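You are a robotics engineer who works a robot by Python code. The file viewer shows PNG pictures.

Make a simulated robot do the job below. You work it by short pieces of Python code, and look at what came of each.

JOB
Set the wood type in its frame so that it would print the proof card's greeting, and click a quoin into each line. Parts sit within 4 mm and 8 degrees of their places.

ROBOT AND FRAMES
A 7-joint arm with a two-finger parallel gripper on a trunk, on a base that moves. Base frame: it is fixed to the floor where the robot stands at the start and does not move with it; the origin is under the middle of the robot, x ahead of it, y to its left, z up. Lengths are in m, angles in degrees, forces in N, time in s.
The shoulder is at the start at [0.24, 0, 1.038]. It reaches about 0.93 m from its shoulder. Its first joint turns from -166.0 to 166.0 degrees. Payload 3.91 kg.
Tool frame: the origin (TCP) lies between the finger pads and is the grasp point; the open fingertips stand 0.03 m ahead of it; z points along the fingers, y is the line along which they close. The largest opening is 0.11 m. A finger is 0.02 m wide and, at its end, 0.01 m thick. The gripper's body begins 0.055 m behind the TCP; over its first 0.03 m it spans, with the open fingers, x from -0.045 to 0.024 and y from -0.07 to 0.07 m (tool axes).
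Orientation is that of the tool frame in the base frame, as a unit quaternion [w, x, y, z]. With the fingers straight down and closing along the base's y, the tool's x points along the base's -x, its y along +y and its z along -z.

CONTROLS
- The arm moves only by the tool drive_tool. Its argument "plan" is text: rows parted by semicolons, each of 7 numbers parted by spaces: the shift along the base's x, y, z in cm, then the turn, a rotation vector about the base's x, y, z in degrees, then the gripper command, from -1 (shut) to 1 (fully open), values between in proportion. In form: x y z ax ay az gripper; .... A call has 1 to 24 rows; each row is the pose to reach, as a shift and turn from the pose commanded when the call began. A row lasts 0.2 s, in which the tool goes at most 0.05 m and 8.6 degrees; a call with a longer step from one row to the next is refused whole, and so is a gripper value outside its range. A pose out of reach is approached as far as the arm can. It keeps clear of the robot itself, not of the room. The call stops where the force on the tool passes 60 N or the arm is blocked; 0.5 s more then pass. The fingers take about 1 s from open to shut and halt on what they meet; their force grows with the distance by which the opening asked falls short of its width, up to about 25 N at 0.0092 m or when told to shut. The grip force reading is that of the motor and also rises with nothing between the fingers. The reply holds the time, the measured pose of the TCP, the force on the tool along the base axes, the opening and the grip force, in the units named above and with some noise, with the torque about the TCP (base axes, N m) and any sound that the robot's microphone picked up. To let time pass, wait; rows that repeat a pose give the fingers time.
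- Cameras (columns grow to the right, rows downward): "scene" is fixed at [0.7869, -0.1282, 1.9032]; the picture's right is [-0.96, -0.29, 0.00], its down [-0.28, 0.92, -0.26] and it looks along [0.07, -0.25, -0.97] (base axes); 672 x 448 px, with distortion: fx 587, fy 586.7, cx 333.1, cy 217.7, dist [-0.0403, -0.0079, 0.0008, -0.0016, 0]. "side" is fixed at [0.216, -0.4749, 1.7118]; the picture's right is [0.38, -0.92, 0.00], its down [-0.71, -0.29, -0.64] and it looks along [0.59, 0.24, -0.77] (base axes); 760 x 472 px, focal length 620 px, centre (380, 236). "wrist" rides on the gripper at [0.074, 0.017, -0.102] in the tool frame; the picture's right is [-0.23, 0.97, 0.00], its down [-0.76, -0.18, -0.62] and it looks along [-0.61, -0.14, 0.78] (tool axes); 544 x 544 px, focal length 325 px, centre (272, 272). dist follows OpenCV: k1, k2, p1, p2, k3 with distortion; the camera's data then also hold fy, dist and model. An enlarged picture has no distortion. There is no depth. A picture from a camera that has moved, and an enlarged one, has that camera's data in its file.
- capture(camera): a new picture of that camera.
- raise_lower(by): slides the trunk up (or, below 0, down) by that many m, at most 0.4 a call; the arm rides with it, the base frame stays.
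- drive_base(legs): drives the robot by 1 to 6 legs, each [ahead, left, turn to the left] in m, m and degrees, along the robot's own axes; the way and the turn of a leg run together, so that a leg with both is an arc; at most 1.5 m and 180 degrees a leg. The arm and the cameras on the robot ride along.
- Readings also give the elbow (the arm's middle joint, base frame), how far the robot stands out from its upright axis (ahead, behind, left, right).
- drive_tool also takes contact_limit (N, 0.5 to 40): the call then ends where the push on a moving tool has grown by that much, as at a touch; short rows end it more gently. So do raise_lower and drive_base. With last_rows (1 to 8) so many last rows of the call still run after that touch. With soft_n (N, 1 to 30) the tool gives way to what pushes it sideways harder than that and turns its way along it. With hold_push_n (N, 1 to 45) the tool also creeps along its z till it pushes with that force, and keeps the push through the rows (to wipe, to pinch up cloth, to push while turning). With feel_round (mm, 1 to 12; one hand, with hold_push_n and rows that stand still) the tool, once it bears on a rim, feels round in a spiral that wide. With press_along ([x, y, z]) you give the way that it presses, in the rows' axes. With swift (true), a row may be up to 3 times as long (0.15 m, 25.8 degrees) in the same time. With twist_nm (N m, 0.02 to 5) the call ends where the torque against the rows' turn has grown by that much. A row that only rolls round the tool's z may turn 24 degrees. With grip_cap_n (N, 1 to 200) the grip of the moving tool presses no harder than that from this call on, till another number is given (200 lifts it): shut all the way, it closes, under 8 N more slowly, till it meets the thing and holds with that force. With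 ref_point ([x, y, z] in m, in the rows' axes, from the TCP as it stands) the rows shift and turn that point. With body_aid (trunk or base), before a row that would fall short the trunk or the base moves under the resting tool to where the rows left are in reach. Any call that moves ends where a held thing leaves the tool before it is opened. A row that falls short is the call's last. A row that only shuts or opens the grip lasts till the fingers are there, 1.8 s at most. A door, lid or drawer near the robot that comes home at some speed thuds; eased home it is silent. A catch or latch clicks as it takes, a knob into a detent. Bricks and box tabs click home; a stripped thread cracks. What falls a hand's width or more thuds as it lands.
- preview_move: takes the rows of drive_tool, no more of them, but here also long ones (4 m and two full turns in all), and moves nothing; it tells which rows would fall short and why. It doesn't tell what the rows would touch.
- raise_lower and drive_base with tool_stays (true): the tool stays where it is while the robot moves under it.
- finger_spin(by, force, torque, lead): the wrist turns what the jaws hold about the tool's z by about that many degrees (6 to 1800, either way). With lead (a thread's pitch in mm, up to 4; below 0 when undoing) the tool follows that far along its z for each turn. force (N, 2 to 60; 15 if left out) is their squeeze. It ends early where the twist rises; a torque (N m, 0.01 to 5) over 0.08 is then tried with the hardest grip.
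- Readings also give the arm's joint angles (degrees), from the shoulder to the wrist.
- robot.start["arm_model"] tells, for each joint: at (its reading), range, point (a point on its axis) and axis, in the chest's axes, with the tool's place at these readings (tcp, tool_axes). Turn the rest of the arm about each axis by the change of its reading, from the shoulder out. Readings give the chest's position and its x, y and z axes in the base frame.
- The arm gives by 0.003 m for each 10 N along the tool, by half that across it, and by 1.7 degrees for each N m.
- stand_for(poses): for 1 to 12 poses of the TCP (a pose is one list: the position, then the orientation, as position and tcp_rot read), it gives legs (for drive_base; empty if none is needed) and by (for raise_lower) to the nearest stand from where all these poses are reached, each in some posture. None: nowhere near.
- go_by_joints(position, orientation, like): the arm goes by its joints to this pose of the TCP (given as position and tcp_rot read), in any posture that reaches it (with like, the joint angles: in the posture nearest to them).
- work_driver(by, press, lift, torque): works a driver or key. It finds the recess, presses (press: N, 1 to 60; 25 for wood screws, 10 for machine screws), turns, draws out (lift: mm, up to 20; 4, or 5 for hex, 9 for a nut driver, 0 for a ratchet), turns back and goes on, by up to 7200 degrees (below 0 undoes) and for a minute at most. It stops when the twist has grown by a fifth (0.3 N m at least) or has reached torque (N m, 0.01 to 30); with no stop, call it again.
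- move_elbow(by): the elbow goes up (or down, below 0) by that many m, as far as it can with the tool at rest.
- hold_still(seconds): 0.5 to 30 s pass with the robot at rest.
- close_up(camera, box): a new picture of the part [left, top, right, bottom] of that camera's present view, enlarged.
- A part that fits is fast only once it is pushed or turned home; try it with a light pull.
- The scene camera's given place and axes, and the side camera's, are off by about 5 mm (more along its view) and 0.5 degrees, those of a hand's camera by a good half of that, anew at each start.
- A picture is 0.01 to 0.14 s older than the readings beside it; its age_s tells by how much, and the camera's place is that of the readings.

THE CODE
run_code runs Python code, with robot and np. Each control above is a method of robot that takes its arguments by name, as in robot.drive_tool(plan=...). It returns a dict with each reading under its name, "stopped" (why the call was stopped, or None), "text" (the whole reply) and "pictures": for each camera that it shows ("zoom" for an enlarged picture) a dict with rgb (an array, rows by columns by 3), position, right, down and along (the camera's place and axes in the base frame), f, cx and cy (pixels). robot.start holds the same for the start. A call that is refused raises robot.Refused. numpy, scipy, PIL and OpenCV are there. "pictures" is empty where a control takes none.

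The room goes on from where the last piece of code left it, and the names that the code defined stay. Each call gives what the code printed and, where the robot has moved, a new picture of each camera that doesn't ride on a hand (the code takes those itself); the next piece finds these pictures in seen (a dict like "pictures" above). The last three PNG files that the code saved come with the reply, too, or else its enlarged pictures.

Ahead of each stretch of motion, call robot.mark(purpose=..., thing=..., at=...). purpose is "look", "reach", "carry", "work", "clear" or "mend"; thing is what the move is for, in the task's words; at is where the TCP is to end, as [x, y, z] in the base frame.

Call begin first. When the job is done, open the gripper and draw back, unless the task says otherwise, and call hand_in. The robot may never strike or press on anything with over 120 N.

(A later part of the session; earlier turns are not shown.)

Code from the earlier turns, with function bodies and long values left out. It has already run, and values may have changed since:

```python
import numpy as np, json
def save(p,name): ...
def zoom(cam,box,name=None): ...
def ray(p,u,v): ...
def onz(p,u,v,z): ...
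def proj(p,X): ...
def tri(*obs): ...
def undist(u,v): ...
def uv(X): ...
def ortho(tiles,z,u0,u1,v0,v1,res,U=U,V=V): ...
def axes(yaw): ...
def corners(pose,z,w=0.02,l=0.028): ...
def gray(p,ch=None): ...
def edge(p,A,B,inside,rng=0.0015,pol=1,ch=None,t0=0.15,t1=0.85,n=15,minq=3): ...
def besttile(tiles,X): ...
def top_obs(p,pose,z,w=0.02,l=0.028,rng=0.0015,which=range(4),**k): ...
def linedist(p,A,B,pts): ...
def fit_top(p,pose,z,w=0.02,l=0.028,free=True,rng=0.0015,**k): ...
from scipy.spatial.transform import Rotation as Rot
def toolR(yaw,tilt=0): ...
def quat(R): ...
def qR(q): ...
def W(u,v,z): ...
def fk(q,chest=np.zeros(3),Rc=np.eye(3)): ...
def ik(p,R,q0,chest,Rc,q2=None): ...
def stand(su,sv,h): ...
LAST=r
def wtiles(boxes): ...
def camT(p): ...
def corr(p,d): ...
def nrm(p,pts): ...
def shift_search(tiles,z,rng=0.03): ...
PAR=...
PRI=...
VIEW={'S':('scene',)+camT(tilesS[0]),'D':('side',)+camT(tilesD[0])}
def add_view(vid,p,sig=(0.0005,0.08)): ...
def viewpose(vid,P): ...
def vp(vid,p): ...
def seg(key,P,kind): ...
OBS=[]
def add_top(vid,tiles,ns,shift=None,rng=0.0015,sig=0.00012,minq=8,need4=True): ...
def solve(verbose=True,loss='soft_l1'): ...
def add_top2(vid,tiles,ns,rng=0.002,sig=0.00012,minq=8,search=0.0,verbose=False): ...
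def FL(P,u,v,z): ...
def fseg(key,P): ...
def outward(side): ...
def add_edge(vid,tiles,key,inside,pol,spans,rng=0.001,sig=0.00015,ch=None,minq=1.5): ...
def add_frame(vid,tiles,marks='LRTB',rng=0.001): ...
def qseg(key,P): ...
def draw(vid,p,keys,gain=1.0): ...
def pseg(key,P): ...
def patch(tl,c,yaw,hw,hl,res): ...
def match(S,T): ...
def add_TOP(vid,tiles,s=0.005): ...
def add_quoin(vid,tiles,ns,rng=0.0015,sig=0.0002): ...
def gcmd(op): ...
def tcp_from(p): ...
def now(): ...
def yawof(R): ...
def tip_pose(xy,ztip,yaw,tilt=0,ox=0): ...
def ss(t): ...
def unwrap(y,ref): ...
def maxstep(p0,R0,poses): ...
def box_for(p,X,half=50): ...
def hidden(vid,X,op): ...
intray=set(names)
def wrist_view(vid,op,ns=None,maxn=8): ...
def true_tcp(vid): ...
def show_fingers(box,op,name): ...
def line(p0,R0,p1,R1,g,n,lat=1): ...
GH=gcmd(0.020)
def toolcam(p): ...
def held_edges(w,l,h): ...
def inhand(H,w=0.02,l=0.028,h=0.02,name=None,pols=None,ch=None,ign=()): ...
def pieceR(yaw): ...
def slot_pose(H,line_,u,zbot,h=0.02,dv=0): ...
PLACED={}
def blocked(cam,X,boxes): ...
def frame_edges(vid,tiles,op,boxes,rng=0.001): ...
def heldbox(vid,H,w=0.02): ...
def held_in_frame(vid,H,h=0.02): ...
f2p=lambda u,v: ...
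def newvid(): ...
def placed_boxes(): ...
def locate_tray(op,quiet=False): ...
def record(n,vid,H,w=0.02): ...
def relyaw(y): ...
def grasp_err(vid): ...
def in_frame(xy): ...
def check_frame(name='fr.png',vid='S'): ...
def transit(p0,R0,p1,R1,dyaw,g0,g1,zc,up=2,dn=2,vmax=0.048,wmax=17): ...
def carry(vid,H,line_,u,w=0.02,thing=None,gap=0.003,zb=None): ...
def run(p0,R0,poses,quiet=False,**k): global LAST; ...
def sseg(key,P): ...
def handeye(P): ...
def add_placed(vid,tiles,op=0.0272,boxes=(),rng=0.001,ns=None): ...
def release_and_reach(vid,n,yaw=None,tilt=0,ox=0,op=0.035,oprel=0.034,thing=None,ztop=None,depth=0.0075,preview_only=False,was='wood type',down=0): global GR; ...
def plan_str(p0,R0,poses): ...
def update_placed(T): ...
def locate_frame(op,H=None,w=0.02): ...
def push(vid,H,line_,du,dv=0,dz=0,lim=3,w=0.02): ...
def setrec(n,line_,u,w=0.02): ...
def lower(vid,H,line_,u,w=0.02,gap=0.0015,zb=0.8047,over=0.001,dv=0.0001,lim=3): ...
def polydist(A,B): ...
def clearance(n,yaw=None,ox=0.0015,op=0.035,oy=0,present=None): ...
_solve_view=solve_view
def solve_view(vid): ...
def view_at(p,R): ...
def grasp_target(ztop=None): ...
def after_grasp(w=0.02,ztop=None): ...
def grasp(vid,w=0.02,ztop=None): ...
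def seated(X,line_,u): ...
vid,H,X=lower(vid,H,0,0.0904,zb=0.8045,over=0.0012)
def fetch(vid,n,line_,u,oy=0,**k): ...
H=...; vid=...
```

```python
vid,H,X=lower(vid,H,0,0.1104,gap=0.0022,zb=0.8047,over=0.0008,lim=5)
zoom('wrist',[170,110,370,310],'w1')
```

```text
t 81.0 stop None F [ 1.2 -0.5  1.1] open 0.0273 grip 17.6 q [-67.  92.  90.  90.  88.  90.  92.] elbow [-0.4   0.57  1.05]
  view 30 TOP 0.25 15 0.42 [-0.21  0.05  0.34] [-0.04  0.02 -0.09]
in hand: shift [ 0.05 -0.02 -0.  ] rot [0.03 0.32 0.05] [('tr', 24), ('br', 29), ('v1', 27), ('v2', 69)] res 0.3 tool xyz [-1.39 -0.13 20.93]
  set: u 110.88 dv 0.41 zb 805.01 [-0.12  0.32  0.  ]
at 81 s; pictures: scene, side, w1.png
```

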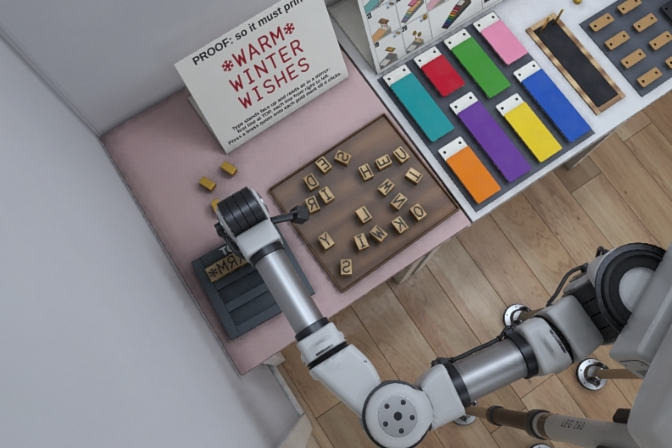

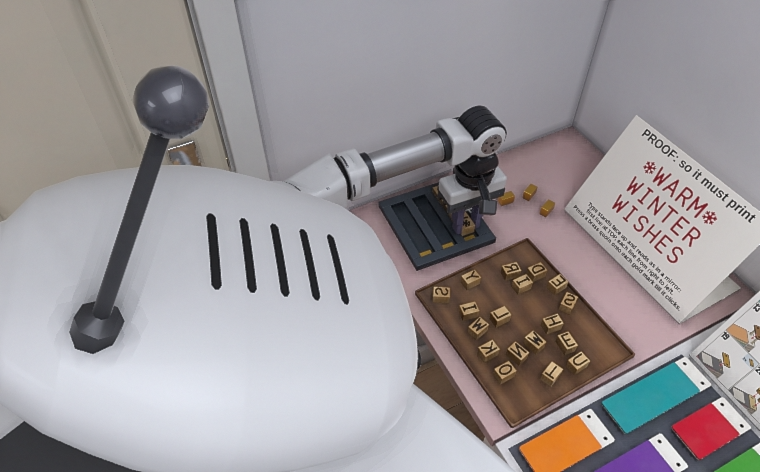

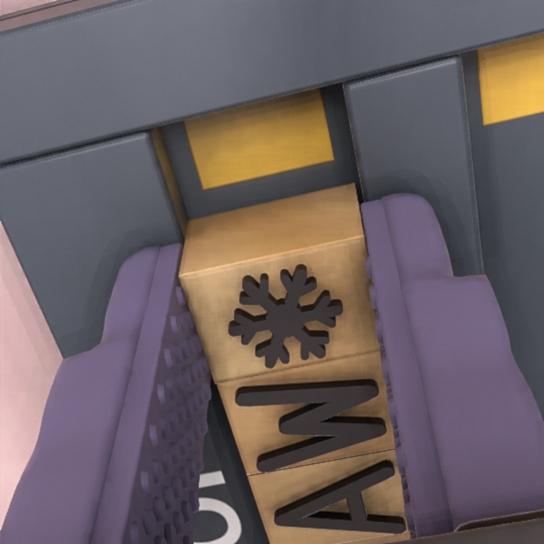

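```python
setrec('X1',0,0.1107)
r=release_and_reach(vid,'R1',tilt=8,ox=0.0008,op=0.032,oprel=0.032,depth=0.007)
GR['oy']=-0.0005
vid=locate_tray(0.032);grasp_err(vid);T=check_frame();update_placed(T);zoom('wrist',[150,90,390,330],'w1')
print(clearance('R1',ox=0.0008,op=0.032,oy=-0.0005))
```

```text
['mean force: [-0.56, 0.02, 1.61]']
t 83.9 stop None F [ 0.6  0.1 -0.5] open 0.032 grip 0.1 q [-62.  96.  90. 108.  91.  90.  74.] elbow [-0.39  0.61  1.07]
view 31 ['I1', 'R1', 'E1', 'D', 'Y'] (20, 0.2618948082291969) [-1.16 -0.24 -0.2 ] [ 0.19 -0.04 -0.  ]
tip from piece (right,up,z) mm [-0.79 -0.56 11.16] yaw -0.14
TOP shift mm [-0.02 -0.  ] 0.99
X2 u10.2 v-0.3 a-0.0 (4,0.1) | M u30.1 v0.6 a0.1 (3,0.0) | R2 u50.5 v0.5 a-0.2 (4,0.4) | A u70.5 v0.3 a-0.1 (4,0.3) | W1 u90.5 v0.3 a0.2 (4,0.4) | X1 u110.6 v0.6 a0.1 (4,0.3) | 
[(np.float64(2.0), 'D'), (np.float64(14.9), 'I1')]
at 84 s; pictures: scene, side, fr.png, w1.png
```

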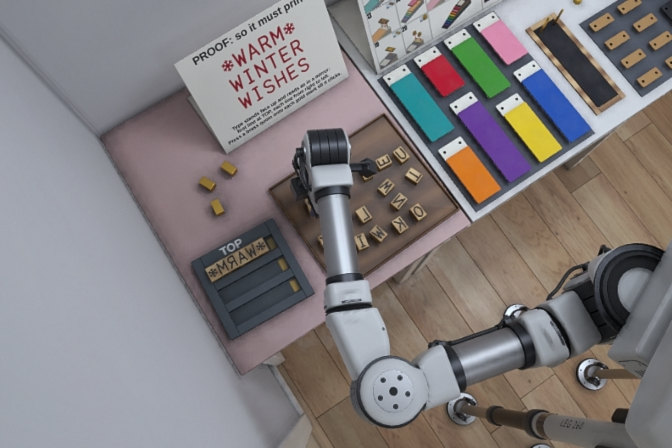

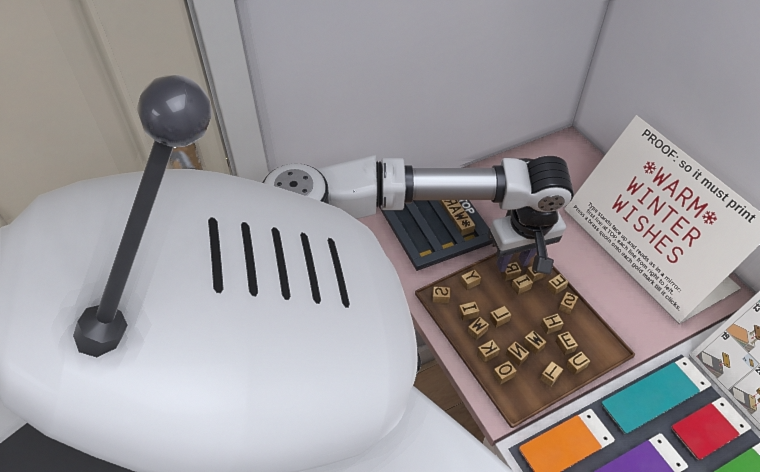

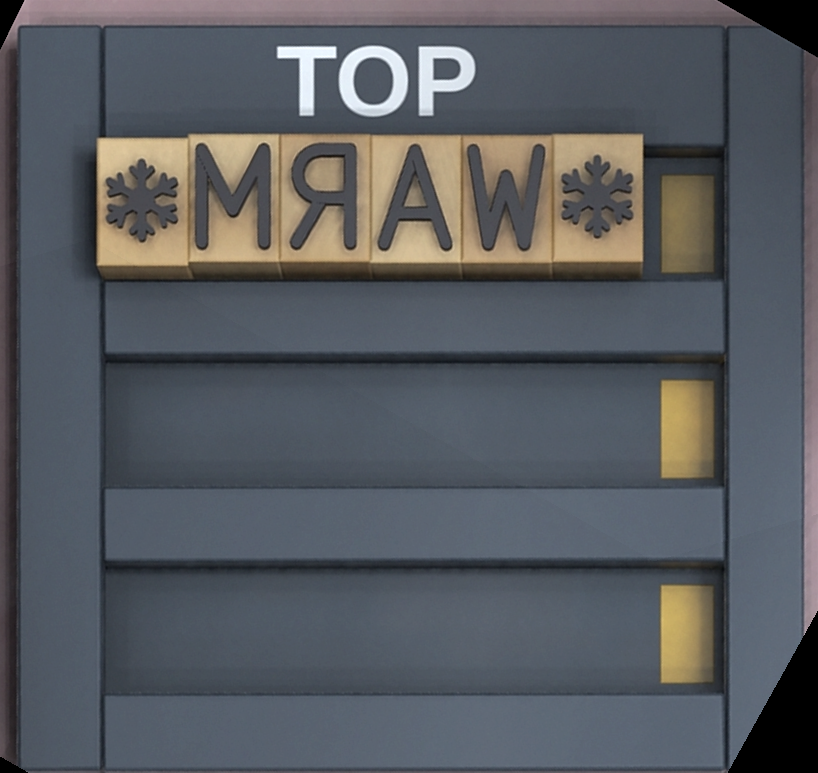

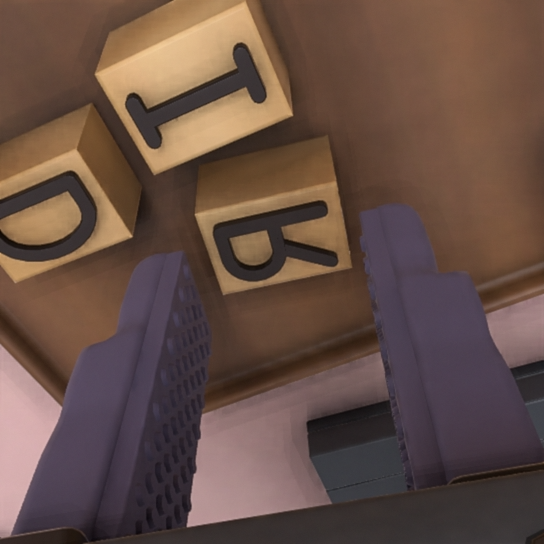

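```python
vid,H=grasp(vid)
if vid:
    vid,H=carry(vid,H,1,0.0104)
    zoom('wrist',[170,90,370,290],'w1')
```

```text
t 86.0 stop None F [-0.2 -0.4  0.3] open 0.0271 grip 16.7 q [-62.  94.  91. 109.  95.  90.  73.] elbow [-0.39  0.6   1.06]
view 32 ['I1', 'Y'] (8, 0.21051503029307847) [ 0.25  0.83 -0.46] [0.06 0.   0.09]
  grasp err [ 0.8   0.38 -0.64]
in hand: shift [0.26 0.07 0.42] rot [ 0.04  0.84 -0.09] [('tr', 25), ('tl', 62), ('br', 29), ('v1', 27), ('v2', 58)] res 0.7 tool xyz [-2.3  -0.17 22.21]
t 88.8 stop None F [0.3 0.6 0.1] open 0.0271 grip 17.2 q [-72.  94.  90.  84.  93.  88. 102.] elbow [-0.4   0.54  1.06]
  view 33 TOP 0.97 19 0.32 [-0.03 -1.17 -0.16] [ 0.02 -0.05  0.02]
in hand: shift [-0.01 -0.02  0.09] rot [ 0.01 -0.31 -0.04] [('tr', 29), ('tl', 28), ('br', 66), ('v1', 58), ('v2', 96)] res 0.5 tool xyz [-2.32 -0.15 22.12]
  hover: u 12.75 dv -0.01 zb 817.89 [ 0.16 -0.47  0.23]
at 89 s; pictures: scene, side, h.png, w1.png
```

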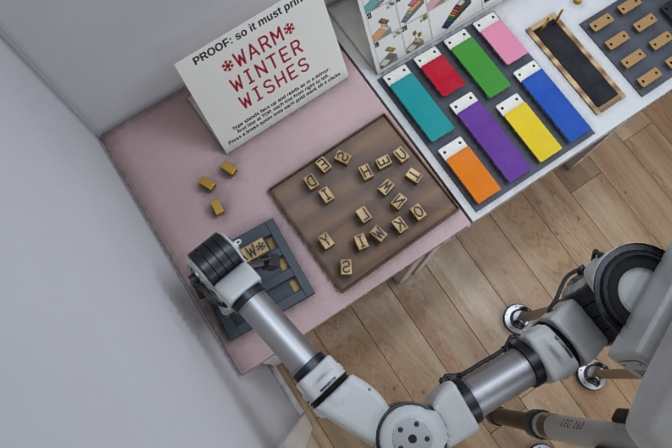

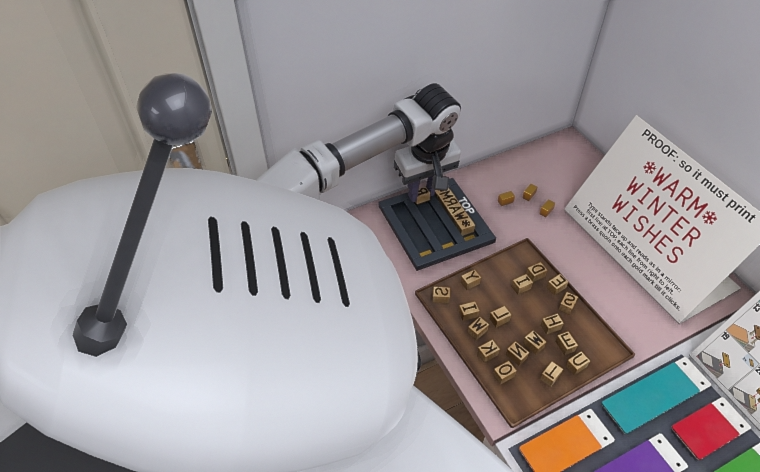

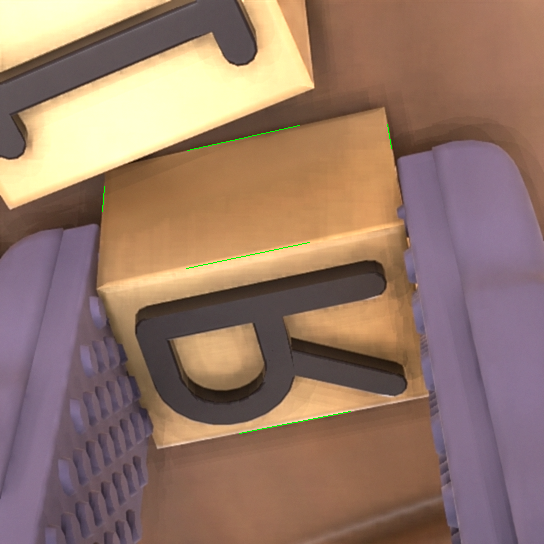

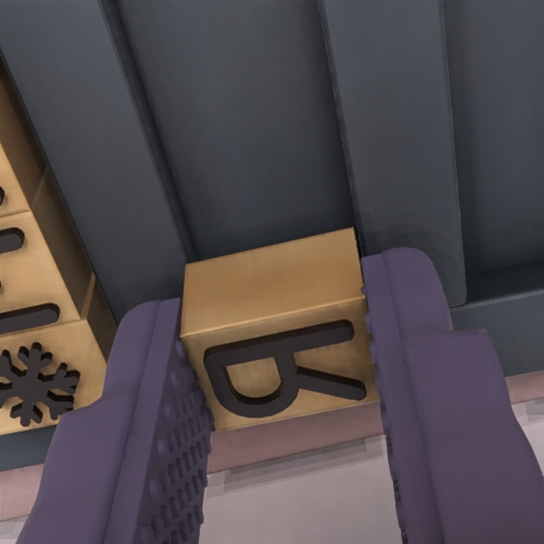

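```python
vid,H,X=lower(vid,H,1,0.0104,gap=0.0017,zb=0.8047,over=0.0007,lim=4)
zoom('wrist',[170,110,370,310],'w1')
if seated(X,1,0.0104):
    setrec('R1',1,X[0])
    vid,H=fetch(vid,'E1',1,0.0305)
    zoom('wrist',[170,90,370,290],'w2')
```

```text
t 90.4 stop None F [0.5 0.2 2.1] open 0.0271 grip 17.7 q [-72.  93.  91.  84.  94.  88. 103.] elbow [-0.4   0.54  1.06]
  view 34 TOP 0.8 18 0.31 [ 0.04 -0.07  0.65] [-0.01  0.   -0.06]
in hand: shift [ 0.15 -0.02  0.08] rot [0.04 0.52 0.03] [('tr', 24), ('br', 42), ('v1', 36), ('v2', 74)] res 0.5 tool xyz [-2.18 -0.13 22.02]
  set: u 11.54 dv -0.22 zb 805.05 [-0.19  0.36 -0.23]
at 90 s; pictures: scene, side, w1.png
```

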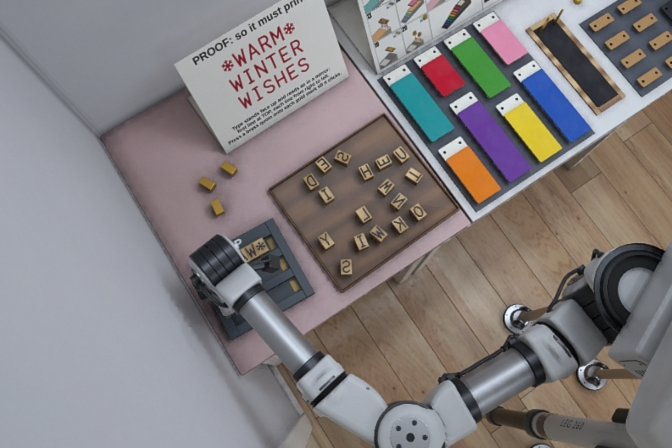

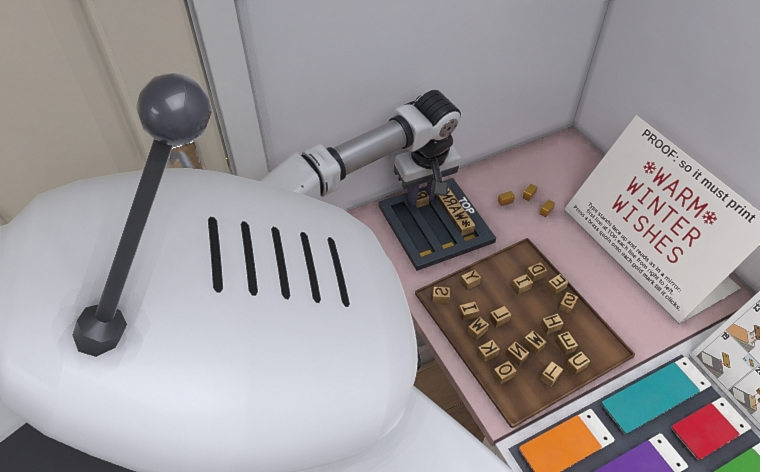

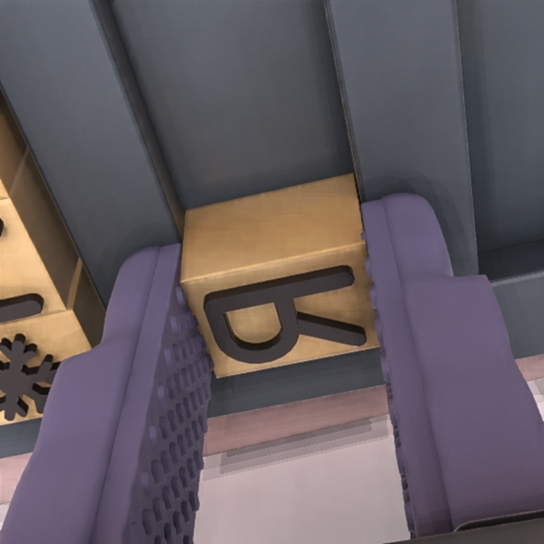

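```python
setrec('R1',1,X[0])
vid,H=fetch(vid,'E1',1,0.0315)
zoom('wrist',[170,90,370,290],'w2')
def lastu(line_):
    us=[in_frame(PAR['p'+n]) for n in PLACED];us=[f[0] for f in us if abs(f[1]-PAR['fd'][1]*(1-line_))<0.01]
    return (max(us) if us else -0.0096),len(us)
def setdown(vid,H,n,line_,over=0.0009):
    ul,k=lastu(line_);u=0.0104+0.02*k
    v,H,X=lower(vid,H,line_,u,gap=max(0,ul+0.02-u)+0.0014,zb=0.8053,over=over,lim=4.5)
    ok=X[0]-u<0.0016 and X[0]-u>-0.001 and X[2]<0.8068 and abs(X[1]-PAR['fd'][1]*(1-line_))<0.0012
    if ok:
        for m in PLACED:
            f=in_frame(PAR['p'+m])
            if abs(f[1]-PAR['fd'][1]*(1-line_))<0.01:
                j=round((X[0]-f[0])/0.02)
                if f[0]>X[0]-0.02*j: PAR['p'+m][:2]=FL(PAR,max(X[0]-0.02*j,0.0102+0.02*(k-j)),f[1],0)[:2]
        setrec(n,line_,X[0])
    return v,H,ok
```

```text
['mean force: [0.08, -0.15, 1.86]']
t 94.5 stop None F [-0.2  0.2  0.9] open 0.0339 grip 0.0 q [-51.  94.  89.  99.  86.  91.  55.] elbow [-0.38  0.67  1.06]
view 35 ['S1', 'E1'] (8, 0.1543222418649246) [-0.42 -0.58 -0.46] [ 0.05 -0.01 -0.04]
tip from piece (right,up,z) mm [ 0.61  1.17 10.84] yaw 0.22
TOP shift mm [-0.02 -0.01] 1.0
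X2 u10.2 v-0.3 a-0.0 (4,0.1) | M u30.1 v0.5 a0.1 (3,0.0) | R2 u50.5 v0.5 a-0.1 (4,0.4) | A u70.5 v0.3 a-0.1 (4,0.3) | W1 u90.5 v0.3 a0.1 (4,0.4) | X1 u110.6 v0.5 a0.1 (4,0.3) | R1 u10.8 v-0.3 a-0.2 (4,0.1) | 
t 96.8 stop None F [0.1 0.3 1.1] open 0.0274 grip 17.2 q [-51.  93.  90. 100.  88.  89.  54.] elbow [-0.38  0.67  1.05]
view 36 ['S1'] (4, 0.03367373988922684) [-0.04 -1.12  0.25] [ 0.04 -0.   -0.  ]
  grasp err [-0.  0. -0.]
in hand: shift [0.53 0.09 0.84] rot [ 0.05  0.71 -0.15] [('tr', 32), ('tl', 70), ('br', 22), ('v1', 56), ('v2', 41)] res 0.7 tool xyz [-0.97 -0.19 21.66]
t 100.0 stop None F [ 0.3 -0.6  0.5] open 0.0274 grip 17.3 q [-72.  91.  88.  82.  88.  92. 104.] elbow [-0.4   0.54  1.06]
  view 38 TOP 0.97 27 0.38 [ 0.38 -0.49  1.14] [-0.06  0.03 -0.1 ]
in hand: shift [ 0.17 -0.04  0.25] rot [ 0.05  0.13 -0.04] [('tr', 27), ('tl', 72), ('br', 59), ('v1', 72), ('v2', 76)] res 0.4 tool xyz [-0.79 -0.15 21.41]
  hover: u 34.06 dv -1.49 zb 818.63 [0.16 0.08 0.16]
at 100 s; pictures: scene, side, fr.png, h.png, w2.png
```

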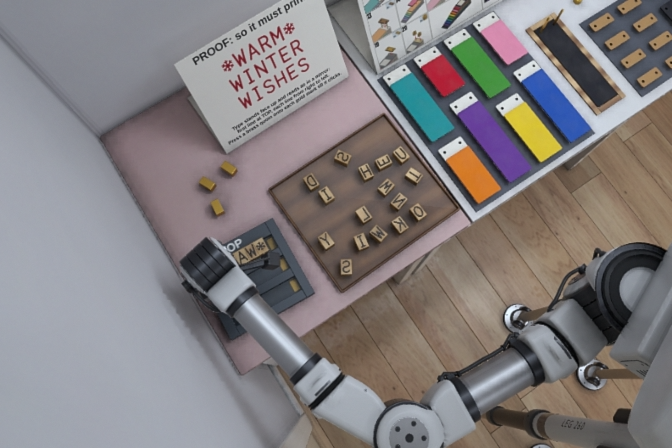

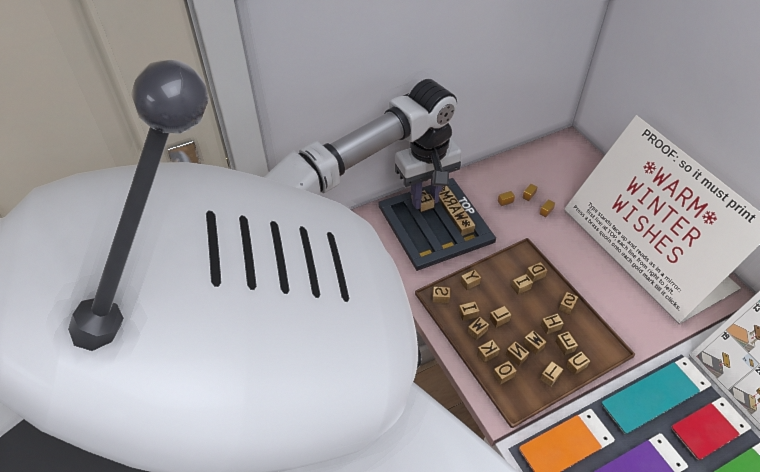

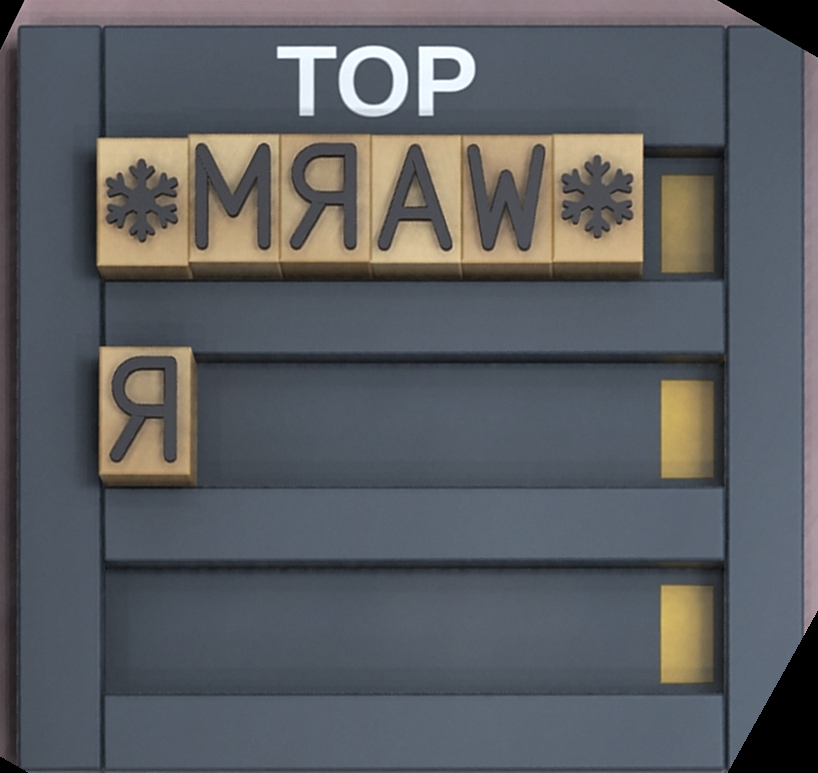

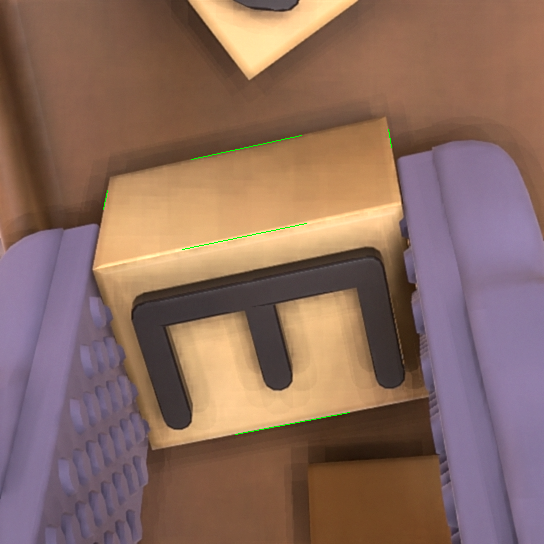

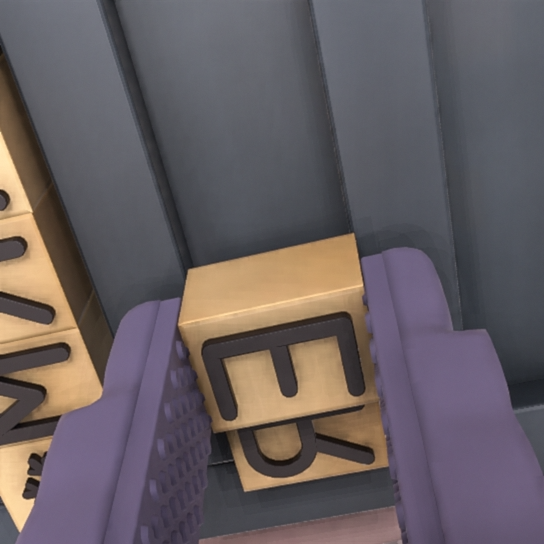

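```python
vid,H,ok=setdown(vid,H,'E1',1)
zoom('wrist',[170,110,370,310],'w1')
if ok:
    vid,H=fetch(vid,'T',1,lastu(1)[0]+0.02)
    zoom('wrist',[170,90,370,290],'w2')
```

```text
t 102.2 stop stopped in row 7: the force on the tool changed by as much as was asked; th F [ 1.9  0.2 -0.2] open 0.0274 grip 17.4 q [-71.  90.  89.  80.  89.  91. 105.] elbow [-0.4   0.55  1.05]
  view 39 TOP 0.98 25 0.59 [ 0.37 -0.33 -0.39] [ 0.01 -0.01 -0.22]
in hand: shift [ 0.   -0.01 -0.06] rot [ 0.02  0.2  -0.03] [('tr', 28), ('br', 34), ('v1', 37), ('v2', 65)] res 0.3 tool xyz [-0.79 -0.15 21.47]
  set: u 30.56 dv 0.22 zb 804.90 [0.25 0.12 0.1 ]
    ['mean force: [-0.43, -0.31, 0.05]']
t 108.0 stop None F [-0.1  0.1  0.1] open 0.0342 grip 0.1 q [ -53.  106.   93.  130.   80.   77. -164.] elbow [-0.37  0.65  1.14]
view 40 ['W2', 'O', 'E2'] (12, 0.07687500304968267) [ 0.54 -0.79  0.34] [ 0.04  0.02 -0.14]
tip from piece (right,up,z) mm [ 1.47 -1.97 11.25] yaw -0.44
TOP shift mm [-0.02 -0.01] 0.99
X2 u10.2 v-0.3 a-0.1 (4,0.1) | M u30.1 v0.5 a0.1 (3,0.0) | R2 u50.5 v0.5 a-0.1 (4,0.4) | A u70.5 v0.3 a-0.1 (4,0.3) | W1 u90.5 v0.3 a0.1 (4,0.4) | X1 u110.6 v0.5 a0.1 (4,0.3) | R1 u10.2 v-0.2 a-0.5 (4,0.1) | E1 u30.6 v0.3 a-0.3 (4,0.3) | 
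t 110.3 stop None F [-0.2 -0.2  0.6] open 0.0272 grip 17.5 q [ -53.  105.   96.  130.   82.   76. -165.] elbow [-0.37  0.66  1.13]
view 41 ['O', 'E2'] (8, 0.050739255201442165) [-0.55  0.47  0.2 ] [-0.04  0.03 -0.06]
  grasp err [-0.56 -0.21  0.13]
in hand: shift [0.55 0.06 0.55] rot [ 0.13  0.56 -0.01] [('tr', 11), ('tl', 27), ('br', 29), ('v1', 46), ('v2', 47)] res 0.8 tool xyz [-1.54 -0.17 22.08]
t 115.3 stop None F [-0.1 -0.4 -0.7] open 0.0272 grip 17.8 q [-73.  91.  87.  87.  88.  93. 101.] elbow [-0.4   0.54  1.05]
  view 42 TOP 0.97 30 0.45 [-1.57 -0.59  1.4 ] [-0.02 -0.03 -0.08]
in hand: shift [ 0.21 -0.04  0.17] rot [0.09 0.34 0.06] [('tr', 27), ('tl', 57), ('br', 58), ('v1', 62), ('v2', 77)] res 0.4 tool xyz [-1.32 -0.13 21.92]
  hover: u 55.85 dv -0.58 zb 817.61 [0.16 0.36 0.19]
at 115 s; pictures: scene, side, fr.png, h.png, w2.png
```

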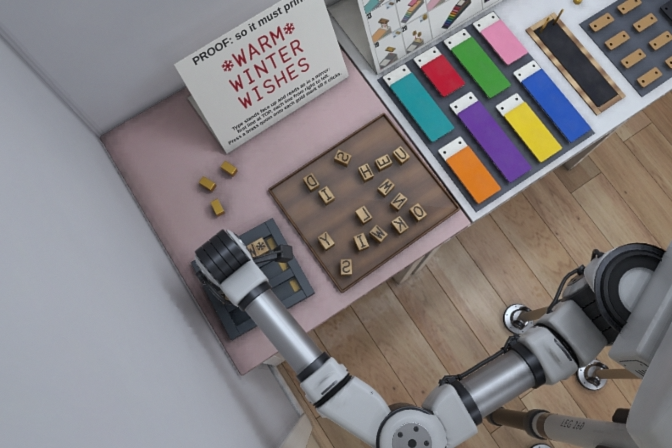

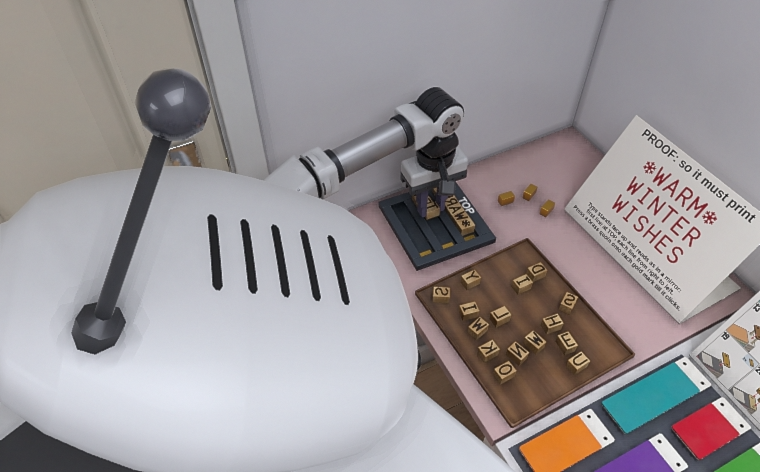

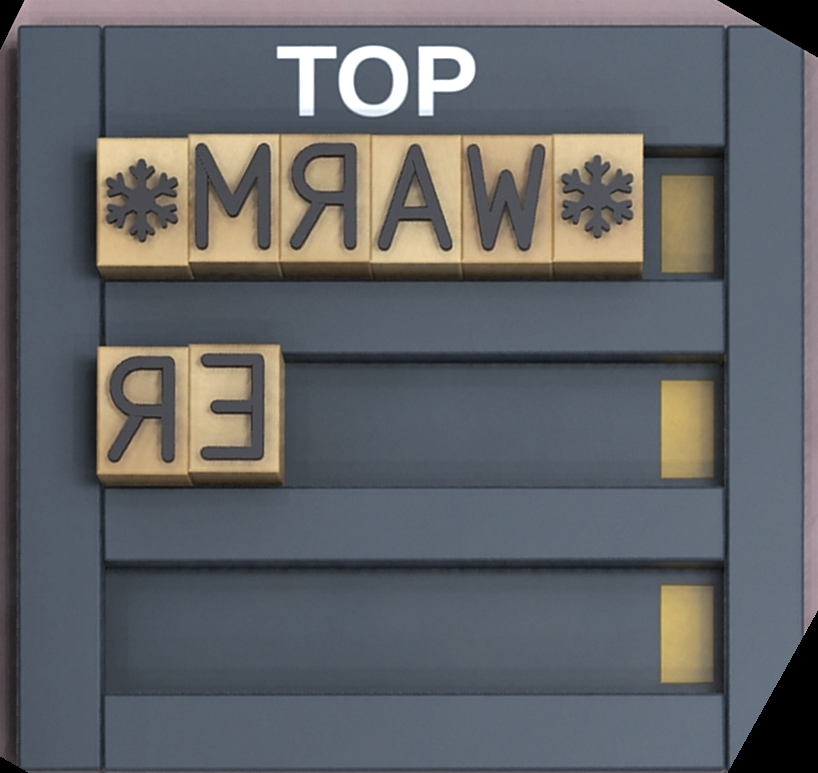

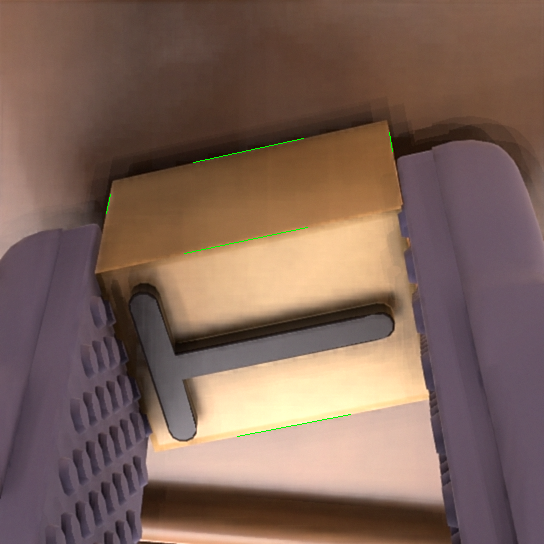

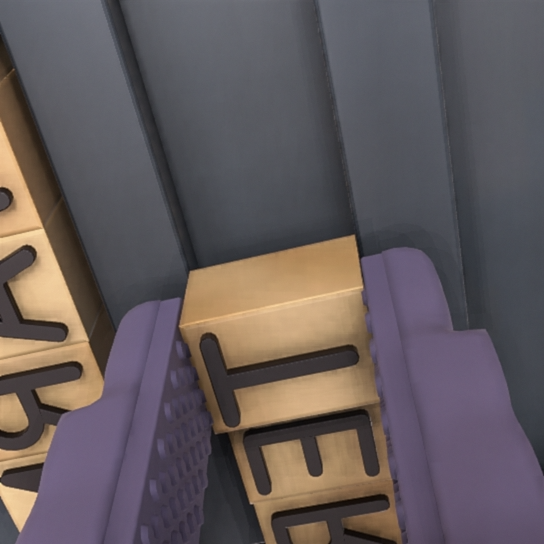

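```python
vid,H,ok=setdown(vid,H,'T',1)
if ok:
    vid,H=fetch(vid,'N',1,lastu(1)[0]+0.02)
zoom('wrist',[170,90,370,290],'w2')
```

```text
t 117.0 stop None F [3.3 0.1 0.4] open 0.0272 grip 17.2 q [-72.  90.  88.  85.  89.  92. 102.] elbow [-0.4   0.54  1.04]
  view 43 TOP 0.98 28 0.39 [-0.52 -0.49 -0.83] [-0.05 -0.07 -0.12]
in hand: shift [ 0.03  0.   -0.01] rot [-0.    0.21 -0.03] [('tr', 27), ('br', 35), ('v1', 34), ('v2', 64)] res 0.2 tool xyz [-1.3  -0.13 21.92]
  set: u 50.29 dv -0.15 zb 805.76 [-0.07 -0.08  0.18]
    ['mean force: [-0.88, -1.45, 0.17]']
t 121.1 stop None F [-0.8 -0.2 -0.1] open 0.0341 grip 0.0 q [-64.  91.  85. 132.  86.  92. 117.] elbow [-0.4   0.59  1.05]
view 44 ['O', 'K', 'W3', 'W2'] (16, 0.11111577336975842) [-0.25 -0.21  0.69] [ 0.02  0.02 -0.04]
tip from piece (right,up,z) mm [ 0.66 -2.1  11.02] yaw -0.35
TOP shift mm [-0.02 -0.01] 1.0
X2 u10.2 v-0.3 a-0.1 (4,0.1) | M u30.1 v0.5 a0.1 (3,0.0) | R2 u50.5 v0.5 a-0.1 (4,0.4) | A u70.5 v0.3 a-0.1 (4,0.3) | W1 u90.5 v0.3 a0.1 (4,0.4) | X1 u110.6 v0.6 a0.1 (4,0.3) | R1 u10.2 v-0.2 a-0.1 (4,0.1) | E1 u30.5 v0.4 a0.0 (4,0.3) | T u50.8 v0.1 a0.1 (4,0.2) | 
t 123.5 stop None F [-0.1  0.4 -0.6] open 0.0272 grip 17.0 q [-63.  90.  88. 132.  89.  92. 116.] elbow [-0.4   0.59  1.04]
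view 45 ['O', 'K', 'W3'] (12, 0.11120411008635893) [-0.8  -0.7   1.02] [ 0.   -0.05  0.01]
  grasp err [0.4  0.06 0.27]
in hand: shift [0.58 0.03 0.82] rot [0.12 0.6  0.08] [('tr', 32), ('tl', 44), ('br', 25), ('v1', 59), ('v2', 56)] res 0.7 tool xyz [-1.03 -0.13 21.95]
t 126.6 stop None F [-0.6 -0.3 -0.8] open 0.0272 grip 17.7 q [-73.  92.  88.  90.  88.  92.  98.] elbow [-0.4   0.53  1.05]
  view 46 TOP 0.99 35 0.55 [ 0.87 -0.21 -0.74] [-0.05  0.11 -0.06]
in hand: shift [ 0.13 -0.03  0.11] rot [0.04 0.28 0.08] [('tr', 26), ('tl', 31), ('br', 63), ('v1', 54), ('v2', 95)] res 0.4 tool xyz [-0.89 -0.1  21.83]
  hover: u 72.98 dv -0.34 zb 818.58 [0.   0.34 0.05]
at 127 s; pictures: scene, side, fr.png, h.png, w2.png
```

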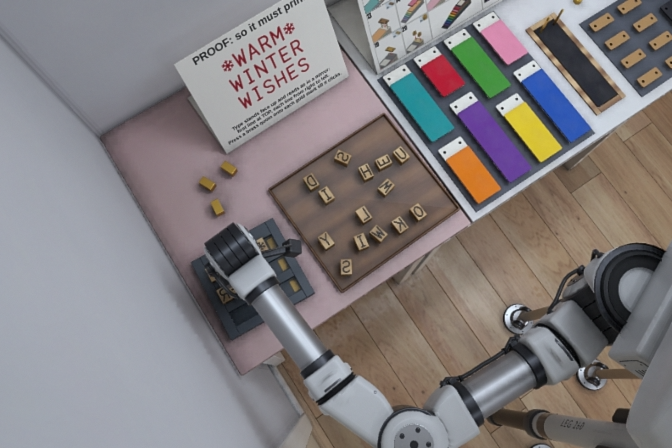

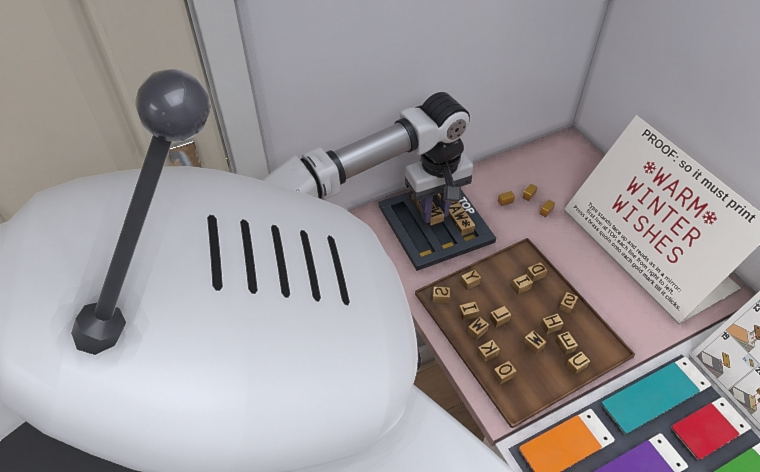

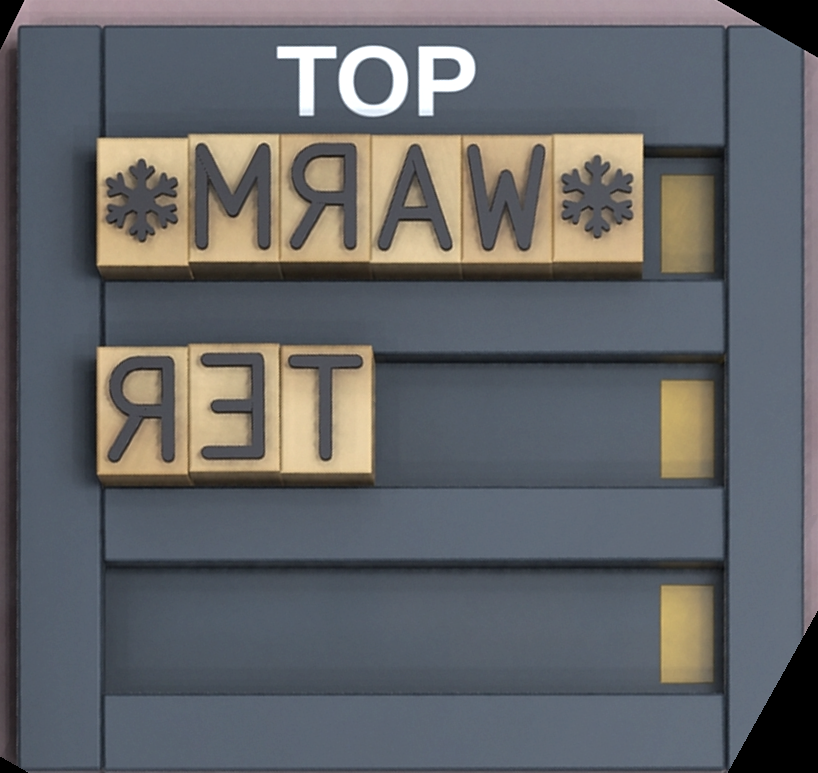

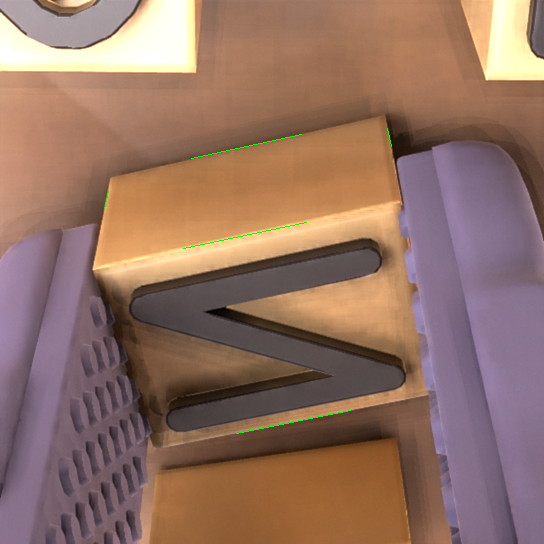

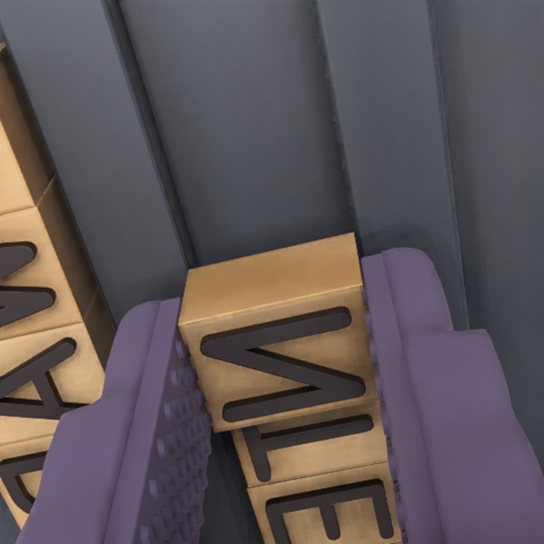

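```python
vid,H,ok=setdown(vid,H,'N',1,over=0.0007)
if ok:
    vid,H=fetch(vid,'I2',1,lastu(1)[0]+0.02,ox=0.002)
zoom('wrist',[170,90,370,290],'w2')
```

```text
t 128.5 stop stopped in row 7: the force on the tool changed by as much as was asked; th F [-0.3 -0.4 -0.5] open 0.0272 grip 17.6 q [-73.  91.  89.  90.  88.  92.  98.] elbow [-0.4   0.53  1.04]
  view 47 TOP 0.97 33 0.62 [ 0.53  1.1  -0.4 ] [-0.09  0.04 -0.09]
in hand: shift [ 0.01 -0.01 -0.03] rot [0.02 0.19 0.05] [('tr', 26), ('br', 33), ('v1', 26), ('v2', 67)] res 0.2 tool xyz [-0.89 -0.09 21.87]
  set: u 72.86 dv 0.38 zb 805.06 [0.04 0.6  0.06]
at 128 s; pictures: scene, side, w2.png
```

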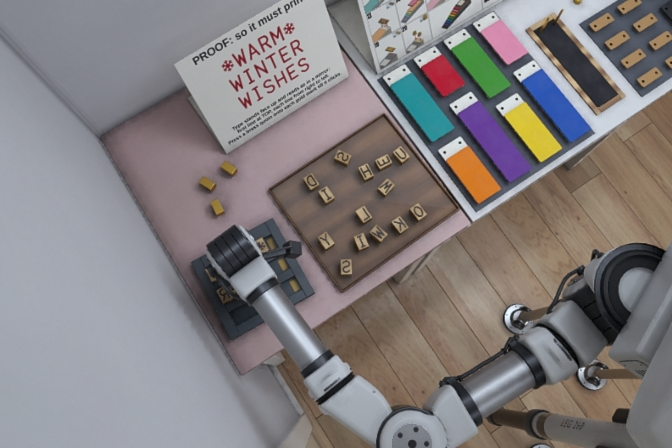

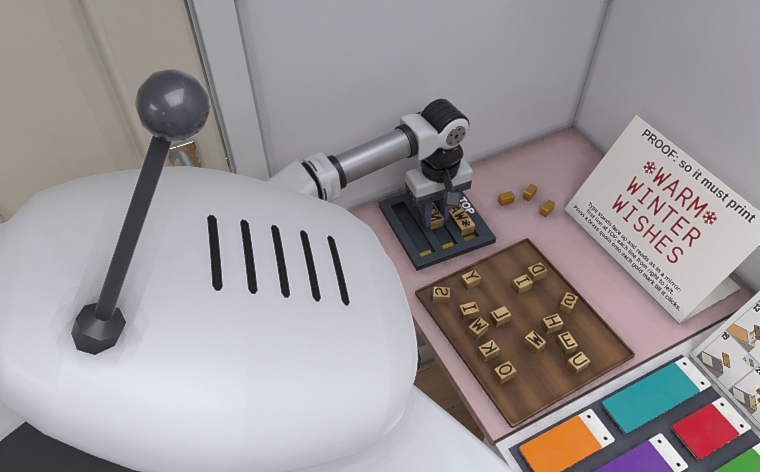

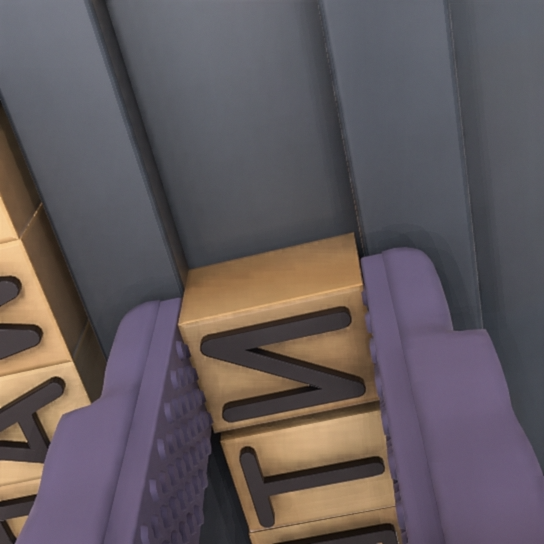

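```python
setrec('N',1,0.0728)
def lower(vid,H,line_,u,w=0.02,gap=0.0015,zb=0.8047,over=0.001,dv=0.0001,lim=3):
    pt,Rt=true_tcp(vid);z0=held_in_frame(vid,H)[0][2];zr=PAR['fd'][7]
    zs=[z0-0.3*(z0-zr-0.001),zr+0.0012,zr-0.003,zb+0.0015]
    poses=[slot_pose(H,line_,u+gap,z,dv=dv)+(GH,) for z in zs]
    poses+=[slot_pose(H,line_,u+gap-(gap+over)*s,z,dv=dv)+(GH,) for s,z in ((0.35,zb+0.0006),(0.75,zb+0.0002),(1,zb))]
    r=run(pt,Rt,poses,contact_limit=lim)
    v,T=locate_frame(0.0272,H,w);H=inhand(H,w=w,ign=('tl',));X,a=held_in_frame(v,H);print('  set: u %.2f dv %.2f zb %.2f'%(X[0]*1000,(X[1]-PAR['fd'][1]*(1-line_))*1000,X[2]*1000),a.round(2))
    return v,H,X
vid,H=fetch(vid,'I2',1,lastu(1)[0]+0.02,ox=0.002)
zoom('wrist',[170,90,370,290],'w2')
```

```text
['mean force: [-0.28, -0.09, 0.18]']
t 131.5 stop None F [0.  0.1 0.1] open 0.0342 grip 0.2 q [-78.  93.  86. 127.  85.  91.  72.] elbow [-0.39  0.5   1.06]
view 48 ['W3', 'I2', 'L', 'I1', 'D'] (20, 0.12897385258531063) [-0.97  0.62 -0.95] [-0.02  0.01 -0.1 ]
tip from piece (right,up,z) mm [ 3.25  0.36 11.12] yaw 0.1
TOP shift mm [-0.02 -0.01] 0.99
X2 u10.2 v-0.3 a-0.1 (4,0.1) | M u30.1 v0.6 a0.1 (3,0.0) | R2 u50.5 v0.5 a-0.1 (4,0.4) | A u70.6 v0.5 a-0.2 (4,0.3) | W1 u90.6 v0.5 a-0.1 (4,0.4) | X1 u110.7 v0.5 a-0.1 (4,0.3) | R1 u10.2 v-0.2 a-0.0 (4,0.1) | E1 u30.5 v0.5 a0.1 (4,0.3) | T u50.8 v0.1 a0.1 (4,0.2) | N u72.8 v0.5 a0.2 (4,0.1) | 
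t 133.8 stop None F [-0.5 -0.6  0.2] open 0.027 grip 17.3 q [-78.  92.  89. 127.  87.  90.  72.] elbow [-0.4   0.51  1.05]
view 49 ['W3', 'L', 'I1'] (12, 0.09834482922011757) [-0.56 -0.75  0.06] [ 0.07  0.06 -0.07]
  grasp err [-0.87  0.42 -1.85]
in hand: shift [0.41 0.07 0.55] rot [-0.03  0.69 -0.18] [('tr', 27), ('tl', 64), ('br', 17), ('v1', 34), ('v2', 40)] res 0.5 tool xyz [-0.8  -0.16 20.09]
t 136.3 stop None F [-0.4 -0.6  0. ] open 0.027 grip 17.1 q [-74.  93.  88.  94.  86.  92.  95.] elbow [-0.4   0.53  1.05]
  view 50 TOP 0.8 27 0.56 [-0.09  0.08  0.84] [-0.08  0.09 -0.12]
in hand: shift [ 0.19 -0.05  0.26] rot [ 0.04  0.17 -0.02] [('tr', 25), ('tl', 51), ('br', 56), ('v1', 67), ('v2', 83)] res 0.4 tool xyz [-0.61 -0.12 19.84]
  hover: u 95.41 dv 0.95 zb 819.56 [ 0.36  0.2  -0.15]
at 136 s; pictures: scene, side, fr.png, h.png, w2.png
```

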